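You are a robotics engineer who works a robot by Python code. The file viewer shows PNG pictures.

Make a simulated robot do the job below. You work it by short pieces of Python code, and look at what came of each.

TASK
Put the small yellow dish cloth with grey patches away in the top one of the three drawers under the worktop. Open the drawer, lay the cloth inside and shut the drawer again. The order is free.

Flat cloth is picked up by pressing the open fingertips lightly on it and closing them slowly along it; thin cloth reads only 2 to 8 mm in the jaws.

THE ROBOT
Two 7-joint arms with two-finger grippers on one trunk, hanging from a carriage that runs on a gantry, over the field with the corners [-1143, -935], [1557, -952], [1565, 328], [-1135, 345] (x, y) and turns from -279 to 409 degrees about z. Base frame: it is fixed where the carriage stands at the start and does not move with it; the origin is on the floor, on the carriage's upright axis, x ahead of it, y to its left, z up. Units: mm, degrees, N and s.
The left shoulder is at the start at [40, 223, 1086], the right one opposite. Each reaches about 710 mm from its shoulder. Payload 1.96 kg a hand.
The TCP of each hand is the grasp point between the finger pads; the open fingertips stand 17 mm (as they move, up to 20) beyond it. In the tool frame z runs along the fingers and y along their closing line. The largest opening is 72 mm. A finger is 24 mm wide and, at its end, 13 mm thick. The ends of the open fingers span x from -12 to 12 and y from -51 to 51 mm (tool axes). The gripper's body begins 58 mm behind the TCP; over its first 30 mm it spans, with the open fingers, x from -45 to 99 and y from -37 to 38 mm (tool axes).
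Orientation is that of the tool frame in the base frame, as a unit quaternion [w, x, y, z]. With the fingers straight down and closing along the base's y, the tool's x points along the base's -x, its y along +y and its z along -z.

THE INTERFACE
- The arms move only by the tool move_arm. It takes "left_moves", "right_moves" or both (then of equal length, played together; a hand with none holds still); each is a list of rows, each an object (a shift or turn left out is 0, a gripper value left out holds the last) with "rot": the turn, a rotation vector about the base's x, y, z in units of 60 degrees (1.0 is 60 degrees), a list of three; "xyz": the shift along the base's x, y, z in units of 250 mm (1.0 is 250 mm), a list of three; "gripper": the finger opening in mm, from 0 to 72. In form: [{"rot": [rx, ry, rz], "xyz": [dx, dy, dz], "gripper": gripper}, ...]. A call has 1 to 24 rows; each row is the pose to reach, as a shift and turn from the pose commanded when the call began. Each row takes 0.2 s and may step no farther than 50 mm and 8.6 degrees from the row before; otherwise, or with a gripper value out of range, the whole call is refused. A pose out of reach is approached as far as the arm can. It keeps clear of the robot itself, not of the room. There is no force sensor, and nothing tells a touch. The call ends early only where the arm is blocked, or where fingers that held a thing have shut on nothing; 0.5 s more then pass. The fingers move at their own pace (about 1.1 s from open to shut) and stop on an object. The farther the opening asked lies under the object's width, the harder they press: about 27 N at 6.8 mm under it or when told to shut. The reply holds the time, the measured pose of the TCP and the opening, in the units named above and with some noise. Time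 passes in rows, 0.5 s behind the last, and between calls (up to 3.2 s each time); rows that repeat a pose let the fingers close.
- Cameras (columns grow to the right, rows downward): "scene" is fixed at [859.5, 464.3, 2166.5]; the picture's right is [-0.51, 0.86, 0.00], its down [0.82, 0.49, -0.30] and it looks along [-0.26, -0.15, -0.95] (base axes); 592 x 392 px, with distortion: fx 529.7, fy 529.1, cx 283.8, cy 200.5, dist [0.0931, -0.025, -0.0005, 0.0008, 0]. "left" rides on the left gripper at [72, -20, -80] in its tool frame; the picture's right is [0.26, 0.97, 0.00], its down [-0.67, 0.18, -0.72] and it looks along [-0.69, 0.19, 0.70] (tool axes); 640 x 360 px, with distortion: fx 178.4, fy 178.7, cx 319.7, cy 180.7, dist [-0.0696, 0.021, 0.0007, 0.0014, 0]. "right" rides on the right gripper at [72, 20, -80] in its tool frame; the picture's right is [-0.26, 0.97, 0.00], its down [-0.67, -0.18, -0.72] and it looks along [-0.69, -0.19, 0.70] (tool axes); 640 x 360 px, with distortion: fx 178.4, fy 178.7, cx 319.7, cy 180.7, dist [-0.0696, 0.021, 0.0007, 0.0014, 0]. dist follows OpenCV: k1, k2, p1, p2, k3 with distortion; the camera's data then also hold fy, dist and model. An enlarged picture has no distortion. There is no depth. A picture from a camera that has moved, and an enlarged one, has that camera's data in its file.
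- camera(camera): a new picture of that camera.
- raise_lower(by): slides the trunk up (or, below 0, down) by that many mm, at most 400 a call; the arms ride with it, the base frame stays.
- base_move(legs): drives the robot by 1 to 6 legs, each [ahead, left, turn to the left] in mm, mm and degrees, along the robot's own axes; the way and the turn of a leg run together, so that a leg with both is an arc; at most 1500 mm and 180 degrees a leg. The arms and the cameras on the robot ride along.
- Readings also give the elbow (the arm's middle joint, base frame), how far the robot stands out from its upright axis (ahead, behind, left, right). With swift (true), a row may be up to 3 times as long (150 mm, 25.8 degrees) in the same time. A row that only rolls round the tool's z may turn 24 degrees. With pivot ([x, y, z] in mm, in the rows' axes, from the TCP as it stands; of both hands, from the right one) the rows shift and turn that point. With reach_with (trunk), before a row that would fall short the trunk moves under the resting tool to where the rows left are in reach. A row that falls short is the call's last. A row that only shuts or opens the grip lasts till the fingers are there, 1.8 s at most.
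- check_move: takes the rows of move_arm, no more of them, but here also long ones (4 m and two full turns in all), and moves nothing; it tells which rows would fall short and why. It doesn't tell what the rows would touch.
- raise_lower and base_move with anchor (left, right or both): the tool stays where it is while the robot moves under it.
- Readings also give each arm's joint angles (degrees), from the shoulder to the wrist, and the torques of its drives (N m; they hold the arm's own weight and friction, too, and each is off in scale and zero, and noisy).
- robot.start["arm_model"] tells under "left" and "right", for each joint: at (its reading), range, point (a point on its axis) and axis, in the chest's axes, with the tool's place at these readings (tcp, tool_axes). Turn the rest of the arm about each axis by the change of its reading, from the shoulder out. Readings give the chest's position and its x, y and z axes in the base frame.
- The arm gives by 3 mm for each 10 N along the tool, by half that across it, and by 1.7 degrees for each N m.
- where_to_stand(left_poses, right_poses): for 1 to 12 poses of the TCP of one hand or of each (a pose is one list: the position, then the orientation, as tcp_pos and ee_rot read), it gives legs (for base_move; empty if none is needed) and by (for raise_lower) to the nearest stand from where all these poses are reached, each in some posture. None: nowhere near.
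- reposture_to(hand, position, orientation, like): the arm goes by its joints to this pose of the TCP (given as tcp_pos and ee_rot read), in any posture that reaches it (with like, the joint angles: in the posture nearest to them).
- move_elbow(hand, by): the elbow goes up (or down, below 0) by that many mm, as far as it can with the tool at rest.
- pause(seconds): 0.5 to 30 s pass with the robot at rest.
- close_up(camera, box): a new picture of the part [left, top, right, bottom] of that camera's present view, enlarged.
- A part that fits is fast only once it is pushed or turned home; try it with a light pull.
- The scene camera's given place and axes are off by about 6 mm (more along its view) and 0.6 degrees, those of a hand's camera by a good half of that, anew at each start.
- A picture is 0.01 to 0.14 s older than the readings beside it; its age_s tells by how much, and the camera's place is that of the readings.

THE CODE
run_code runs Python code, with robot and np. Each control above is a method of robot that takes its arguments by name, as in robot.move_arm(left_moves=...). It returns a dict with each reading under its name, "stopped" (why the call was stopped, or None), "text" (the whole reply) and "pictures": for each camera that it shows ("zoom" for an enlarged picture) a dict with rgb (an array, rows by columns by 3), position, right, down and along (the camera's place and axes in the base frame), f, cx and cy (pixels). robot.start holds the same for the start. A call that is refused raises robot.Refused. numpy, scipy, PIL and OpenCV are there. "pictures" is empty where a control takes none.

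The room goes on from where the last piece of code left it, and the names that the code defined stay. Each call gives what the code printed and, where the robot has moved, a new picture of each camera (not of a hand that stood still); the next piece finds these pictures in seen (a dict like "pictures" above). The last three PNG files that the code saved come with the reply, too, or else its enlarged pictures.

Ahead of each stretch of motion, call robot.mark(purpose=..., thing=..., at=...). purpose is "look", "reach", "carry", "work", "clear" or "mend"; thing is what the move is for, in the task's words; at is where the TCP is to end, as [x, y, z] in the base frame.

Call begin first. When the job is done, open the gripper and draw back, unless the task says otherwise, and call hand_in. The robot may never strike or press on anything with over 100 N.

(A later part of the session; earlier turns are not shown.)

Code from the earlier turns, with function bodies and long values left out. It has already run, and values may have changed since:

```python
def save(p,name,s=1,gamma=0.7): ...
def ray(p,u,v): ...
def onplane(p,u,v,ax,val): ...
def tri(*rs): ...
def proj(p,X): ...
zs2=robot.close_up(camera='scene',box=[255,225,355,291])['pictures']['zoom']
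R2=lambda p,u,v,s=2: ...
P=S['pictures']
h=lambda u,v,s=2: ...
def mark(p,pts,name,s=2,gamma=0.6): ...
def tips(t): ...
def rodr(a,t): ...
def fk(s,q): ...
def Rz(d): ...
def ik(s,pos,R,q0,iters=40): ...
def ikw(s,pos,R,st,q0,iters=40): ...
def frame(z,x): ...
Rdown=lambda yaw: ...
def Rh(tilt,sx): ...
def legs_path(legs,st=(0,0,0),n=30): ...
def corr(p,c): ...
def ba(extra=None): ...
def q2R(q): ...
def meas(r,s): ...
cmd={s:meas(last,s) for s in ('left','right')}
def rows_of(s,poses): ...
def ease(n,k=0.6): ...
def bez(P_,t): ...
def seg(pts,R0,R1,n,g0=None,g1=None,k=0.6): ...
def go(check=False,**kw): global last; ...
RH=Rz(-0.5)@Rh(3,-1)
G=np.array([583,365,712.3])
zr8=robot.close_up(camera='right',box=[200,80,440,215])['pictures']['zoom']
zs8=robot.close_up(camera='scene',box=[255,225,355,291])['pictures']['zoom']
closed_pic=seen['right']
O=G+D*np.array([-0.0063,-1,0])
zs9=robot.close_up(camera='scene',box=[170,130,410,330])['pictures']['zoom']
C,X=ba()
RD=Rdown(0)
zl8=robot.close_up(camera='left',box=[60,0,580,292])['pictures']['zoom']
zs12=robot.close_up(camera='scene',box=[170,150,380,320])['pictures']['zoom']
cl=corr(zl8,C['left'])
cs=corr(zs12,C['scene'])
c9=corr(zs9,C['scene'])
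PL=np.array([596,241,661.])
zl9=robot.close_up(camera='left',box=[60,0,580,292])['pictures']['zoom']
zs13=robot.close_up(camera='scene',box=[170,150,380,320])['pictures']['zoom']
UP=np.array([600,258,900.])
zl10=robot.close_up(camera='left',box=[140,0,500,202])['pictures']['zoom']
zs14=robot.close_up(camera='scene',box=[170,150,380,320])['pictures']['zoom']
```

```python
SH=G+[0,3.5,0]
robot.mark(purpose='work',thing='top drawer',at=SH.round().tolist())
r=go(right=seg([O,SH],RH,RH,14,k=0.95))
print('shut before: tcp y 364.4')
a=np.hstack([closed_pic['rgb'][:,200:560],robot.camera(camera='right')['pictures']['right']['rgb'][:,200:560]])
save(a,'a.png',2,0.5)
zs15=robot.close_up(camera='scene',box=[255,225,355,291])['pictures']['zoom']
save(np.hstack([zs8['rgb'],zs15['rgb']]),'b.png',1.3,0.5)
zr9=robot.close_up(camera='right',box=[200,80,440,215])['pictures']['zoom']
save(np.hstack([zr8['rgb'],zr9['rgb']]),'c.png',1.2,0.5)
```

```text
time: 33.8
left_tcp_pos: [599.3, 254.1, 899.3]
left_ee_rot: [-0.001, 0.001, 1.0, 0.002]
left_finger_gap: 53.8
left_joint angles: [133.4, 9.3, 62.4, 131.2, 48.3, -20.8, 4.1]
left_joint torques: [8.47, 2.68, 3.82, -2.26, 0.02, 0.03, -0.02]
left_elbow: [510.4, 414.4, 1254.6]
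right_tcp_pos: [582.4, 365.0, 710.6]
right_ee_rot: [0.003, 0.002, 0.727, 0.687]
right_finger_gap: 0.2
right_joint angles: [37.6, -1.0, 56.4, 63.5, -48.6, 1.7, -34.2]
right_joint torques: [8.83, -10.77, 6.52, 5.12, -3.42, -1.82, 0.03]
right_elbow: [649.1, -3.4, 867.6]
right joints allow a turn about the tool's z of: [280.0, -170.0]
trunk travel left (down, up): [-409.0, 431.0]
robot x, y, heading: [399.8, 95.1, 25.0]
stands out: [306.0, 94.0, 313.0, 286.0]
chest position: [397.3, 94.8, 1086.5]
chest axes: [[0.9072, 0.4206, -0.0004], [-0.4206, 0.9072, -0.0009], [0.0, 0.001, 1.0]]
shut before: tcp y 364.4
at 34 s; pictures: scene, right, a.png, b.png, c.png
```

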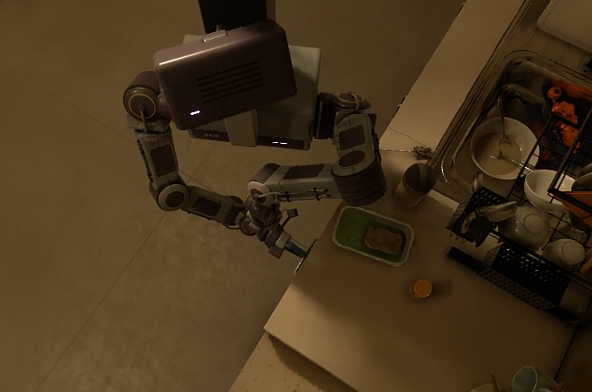

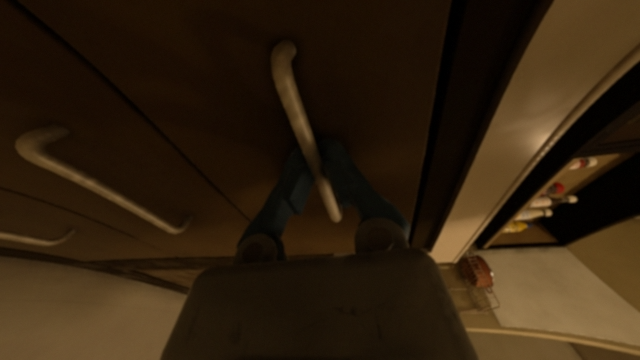

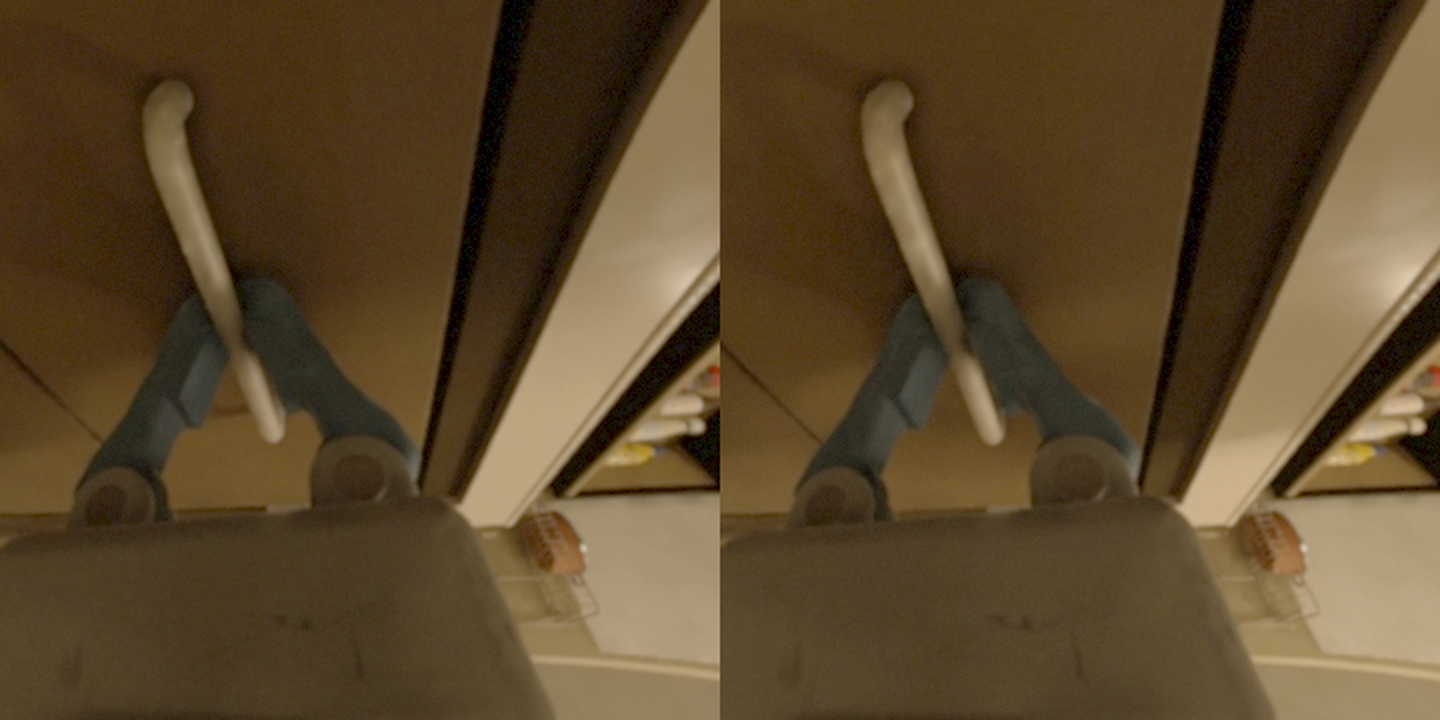

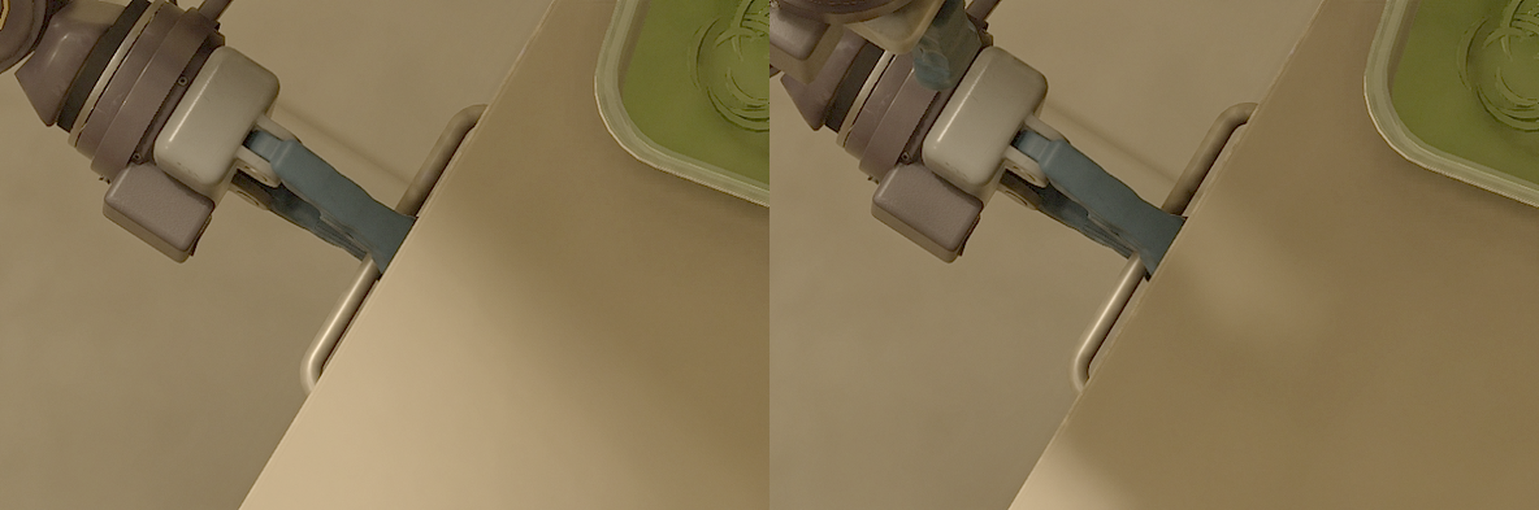

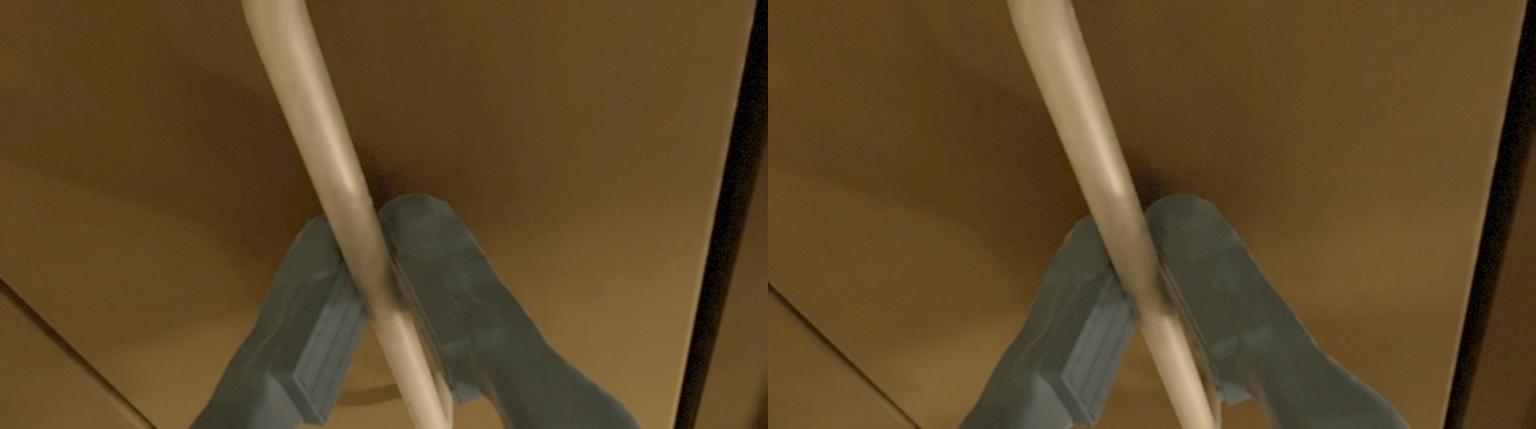

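```python
B=np.array([583,215,720.])
robot.mark(purpose='clear',thing='top drawer handle',at=B.tolist())
back=seg([SH,(583,290,712.3),B],RH,RH,7,g0=32,g1=72,k=0.8)
r=go(right=[(SH,RH,32)]+back)
zs16=robot.close_up(camera='scene',box=[255,225,355,291])['pictures']['zoom']
save(np.hstack([zs2['rgb'],zs16['rgb']]),'a.png',1.3,0.5)
now=robot.camera(camera='scene')['pictures']['scene']
save(np.hstack([P['scene']['rgb'][:,250:],now['rgb'][:,250:]]),'b.png',2.2,0.55)
save(robot.camera(camera='right')['pictures']['right'],'c.png',2,0.5)
```

```text
time: 36.3
left_tcp_pos: [598.9, 256.2, 900.0]
left_ee_rot: [-0.001, 0.001, 1.0, 0.002]
left_finger_gap: 53.8
left_joint angles: [133.4, 9.3, 62.4, 131.2, 48.3, -20.8, 4.1]
left_joint torques: [9.1, 1.67, 4.06, -2.58, 0.07, -0.02, 0.01]
left_elbow: [510.4, 414.4, 1254.6]
right_tcp_pos: [583.7, 216.1, 720.1]
right_ee_rot: [0.004, 0.005, 0.726, 0.688]
right_finger_gap: 71.7
right_joint angles: [40.0, 24.0, 43.6, 94.0, -63.5, -2.6, -48.6]
right_joint torques: [4.83, -0.36, 2.81, 3.44, -1.4, -0.82, 0.03]
right_elbow: [695.2, -111.0, 883.4]
right joints allow a turn about the tool's z of: [240.0, -130.0]
trunk travel left (down, up): [-409.0, 431.0]
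robot x, y, heading: [399.8, 95.1, 25.0]
stands out: [307.0, 94.0, 314.0, 384.0]
chest position: [396.5, 93.7, 1086.7]
chest axes: [[0.9072, 0.4207, 0.0], [-0.4207, 0.9072, 0.0], [0.0, 0.0, 1.0]]
at 36 s; pictures: scene, right, a.png, b.png, c.png
```

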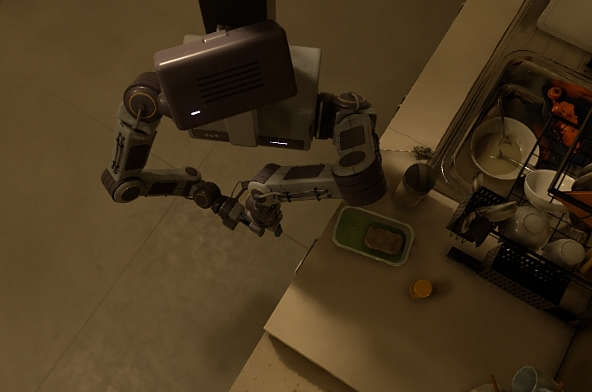

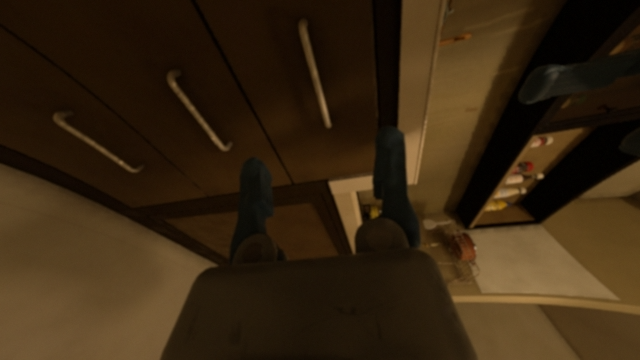

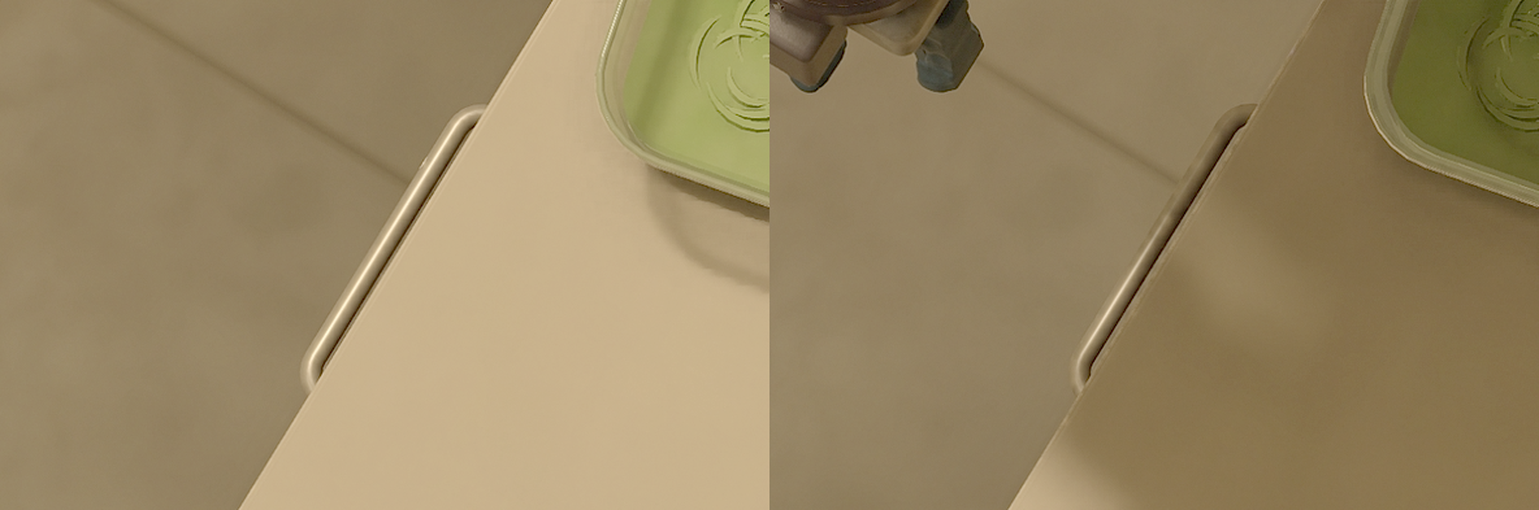

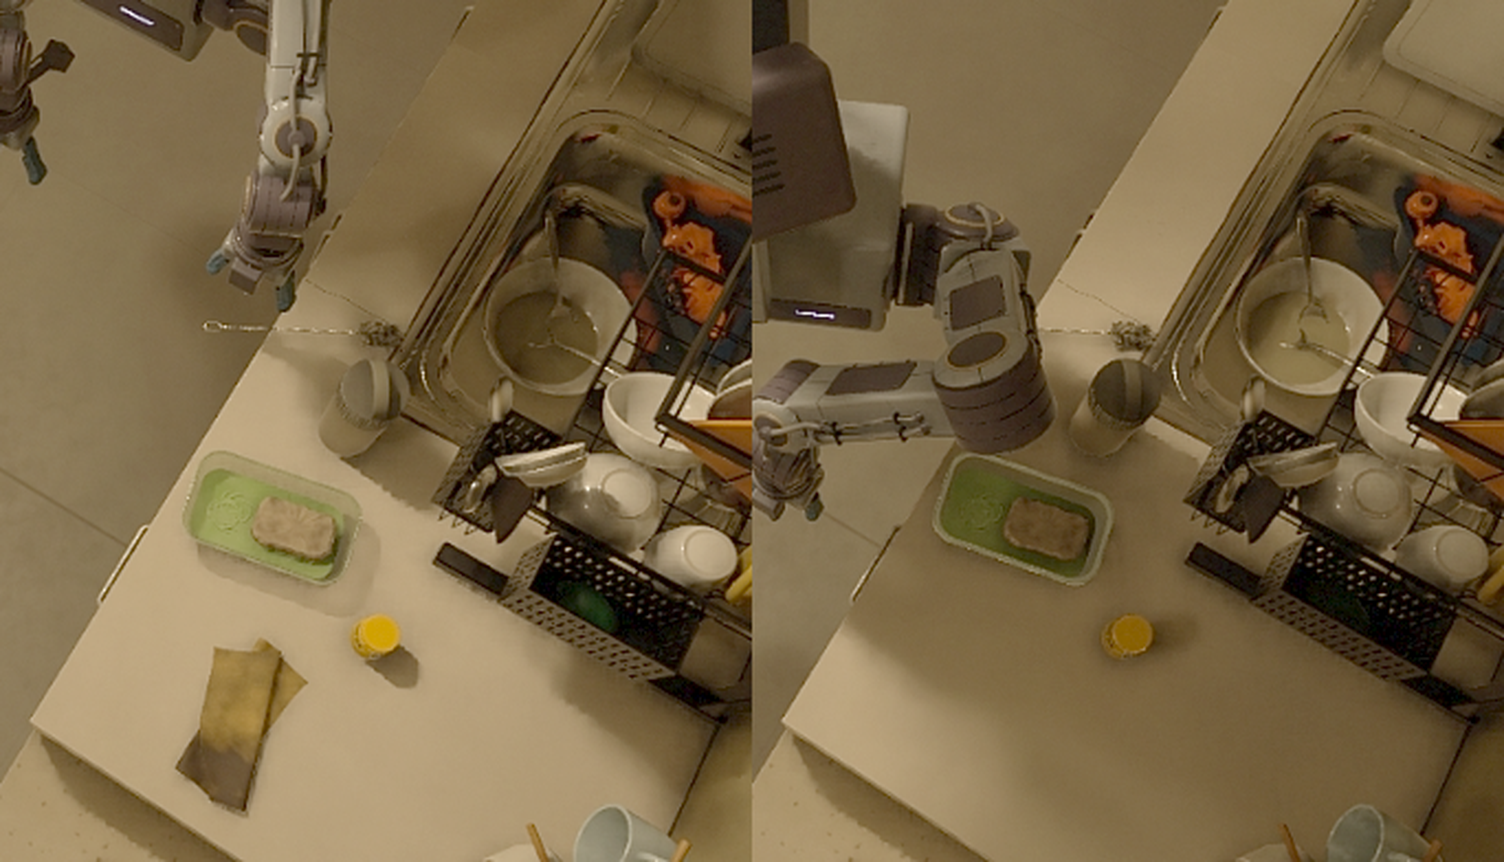

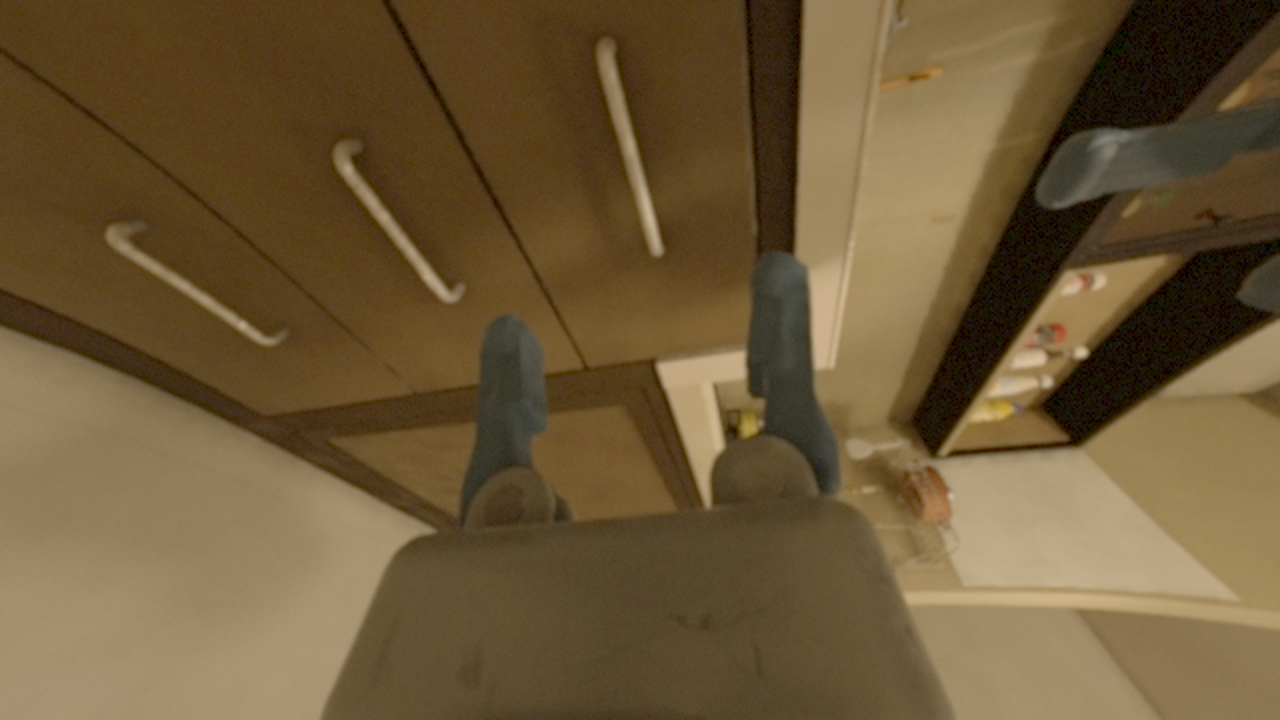

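Request:
hand_in()

```text
Handed in.
```

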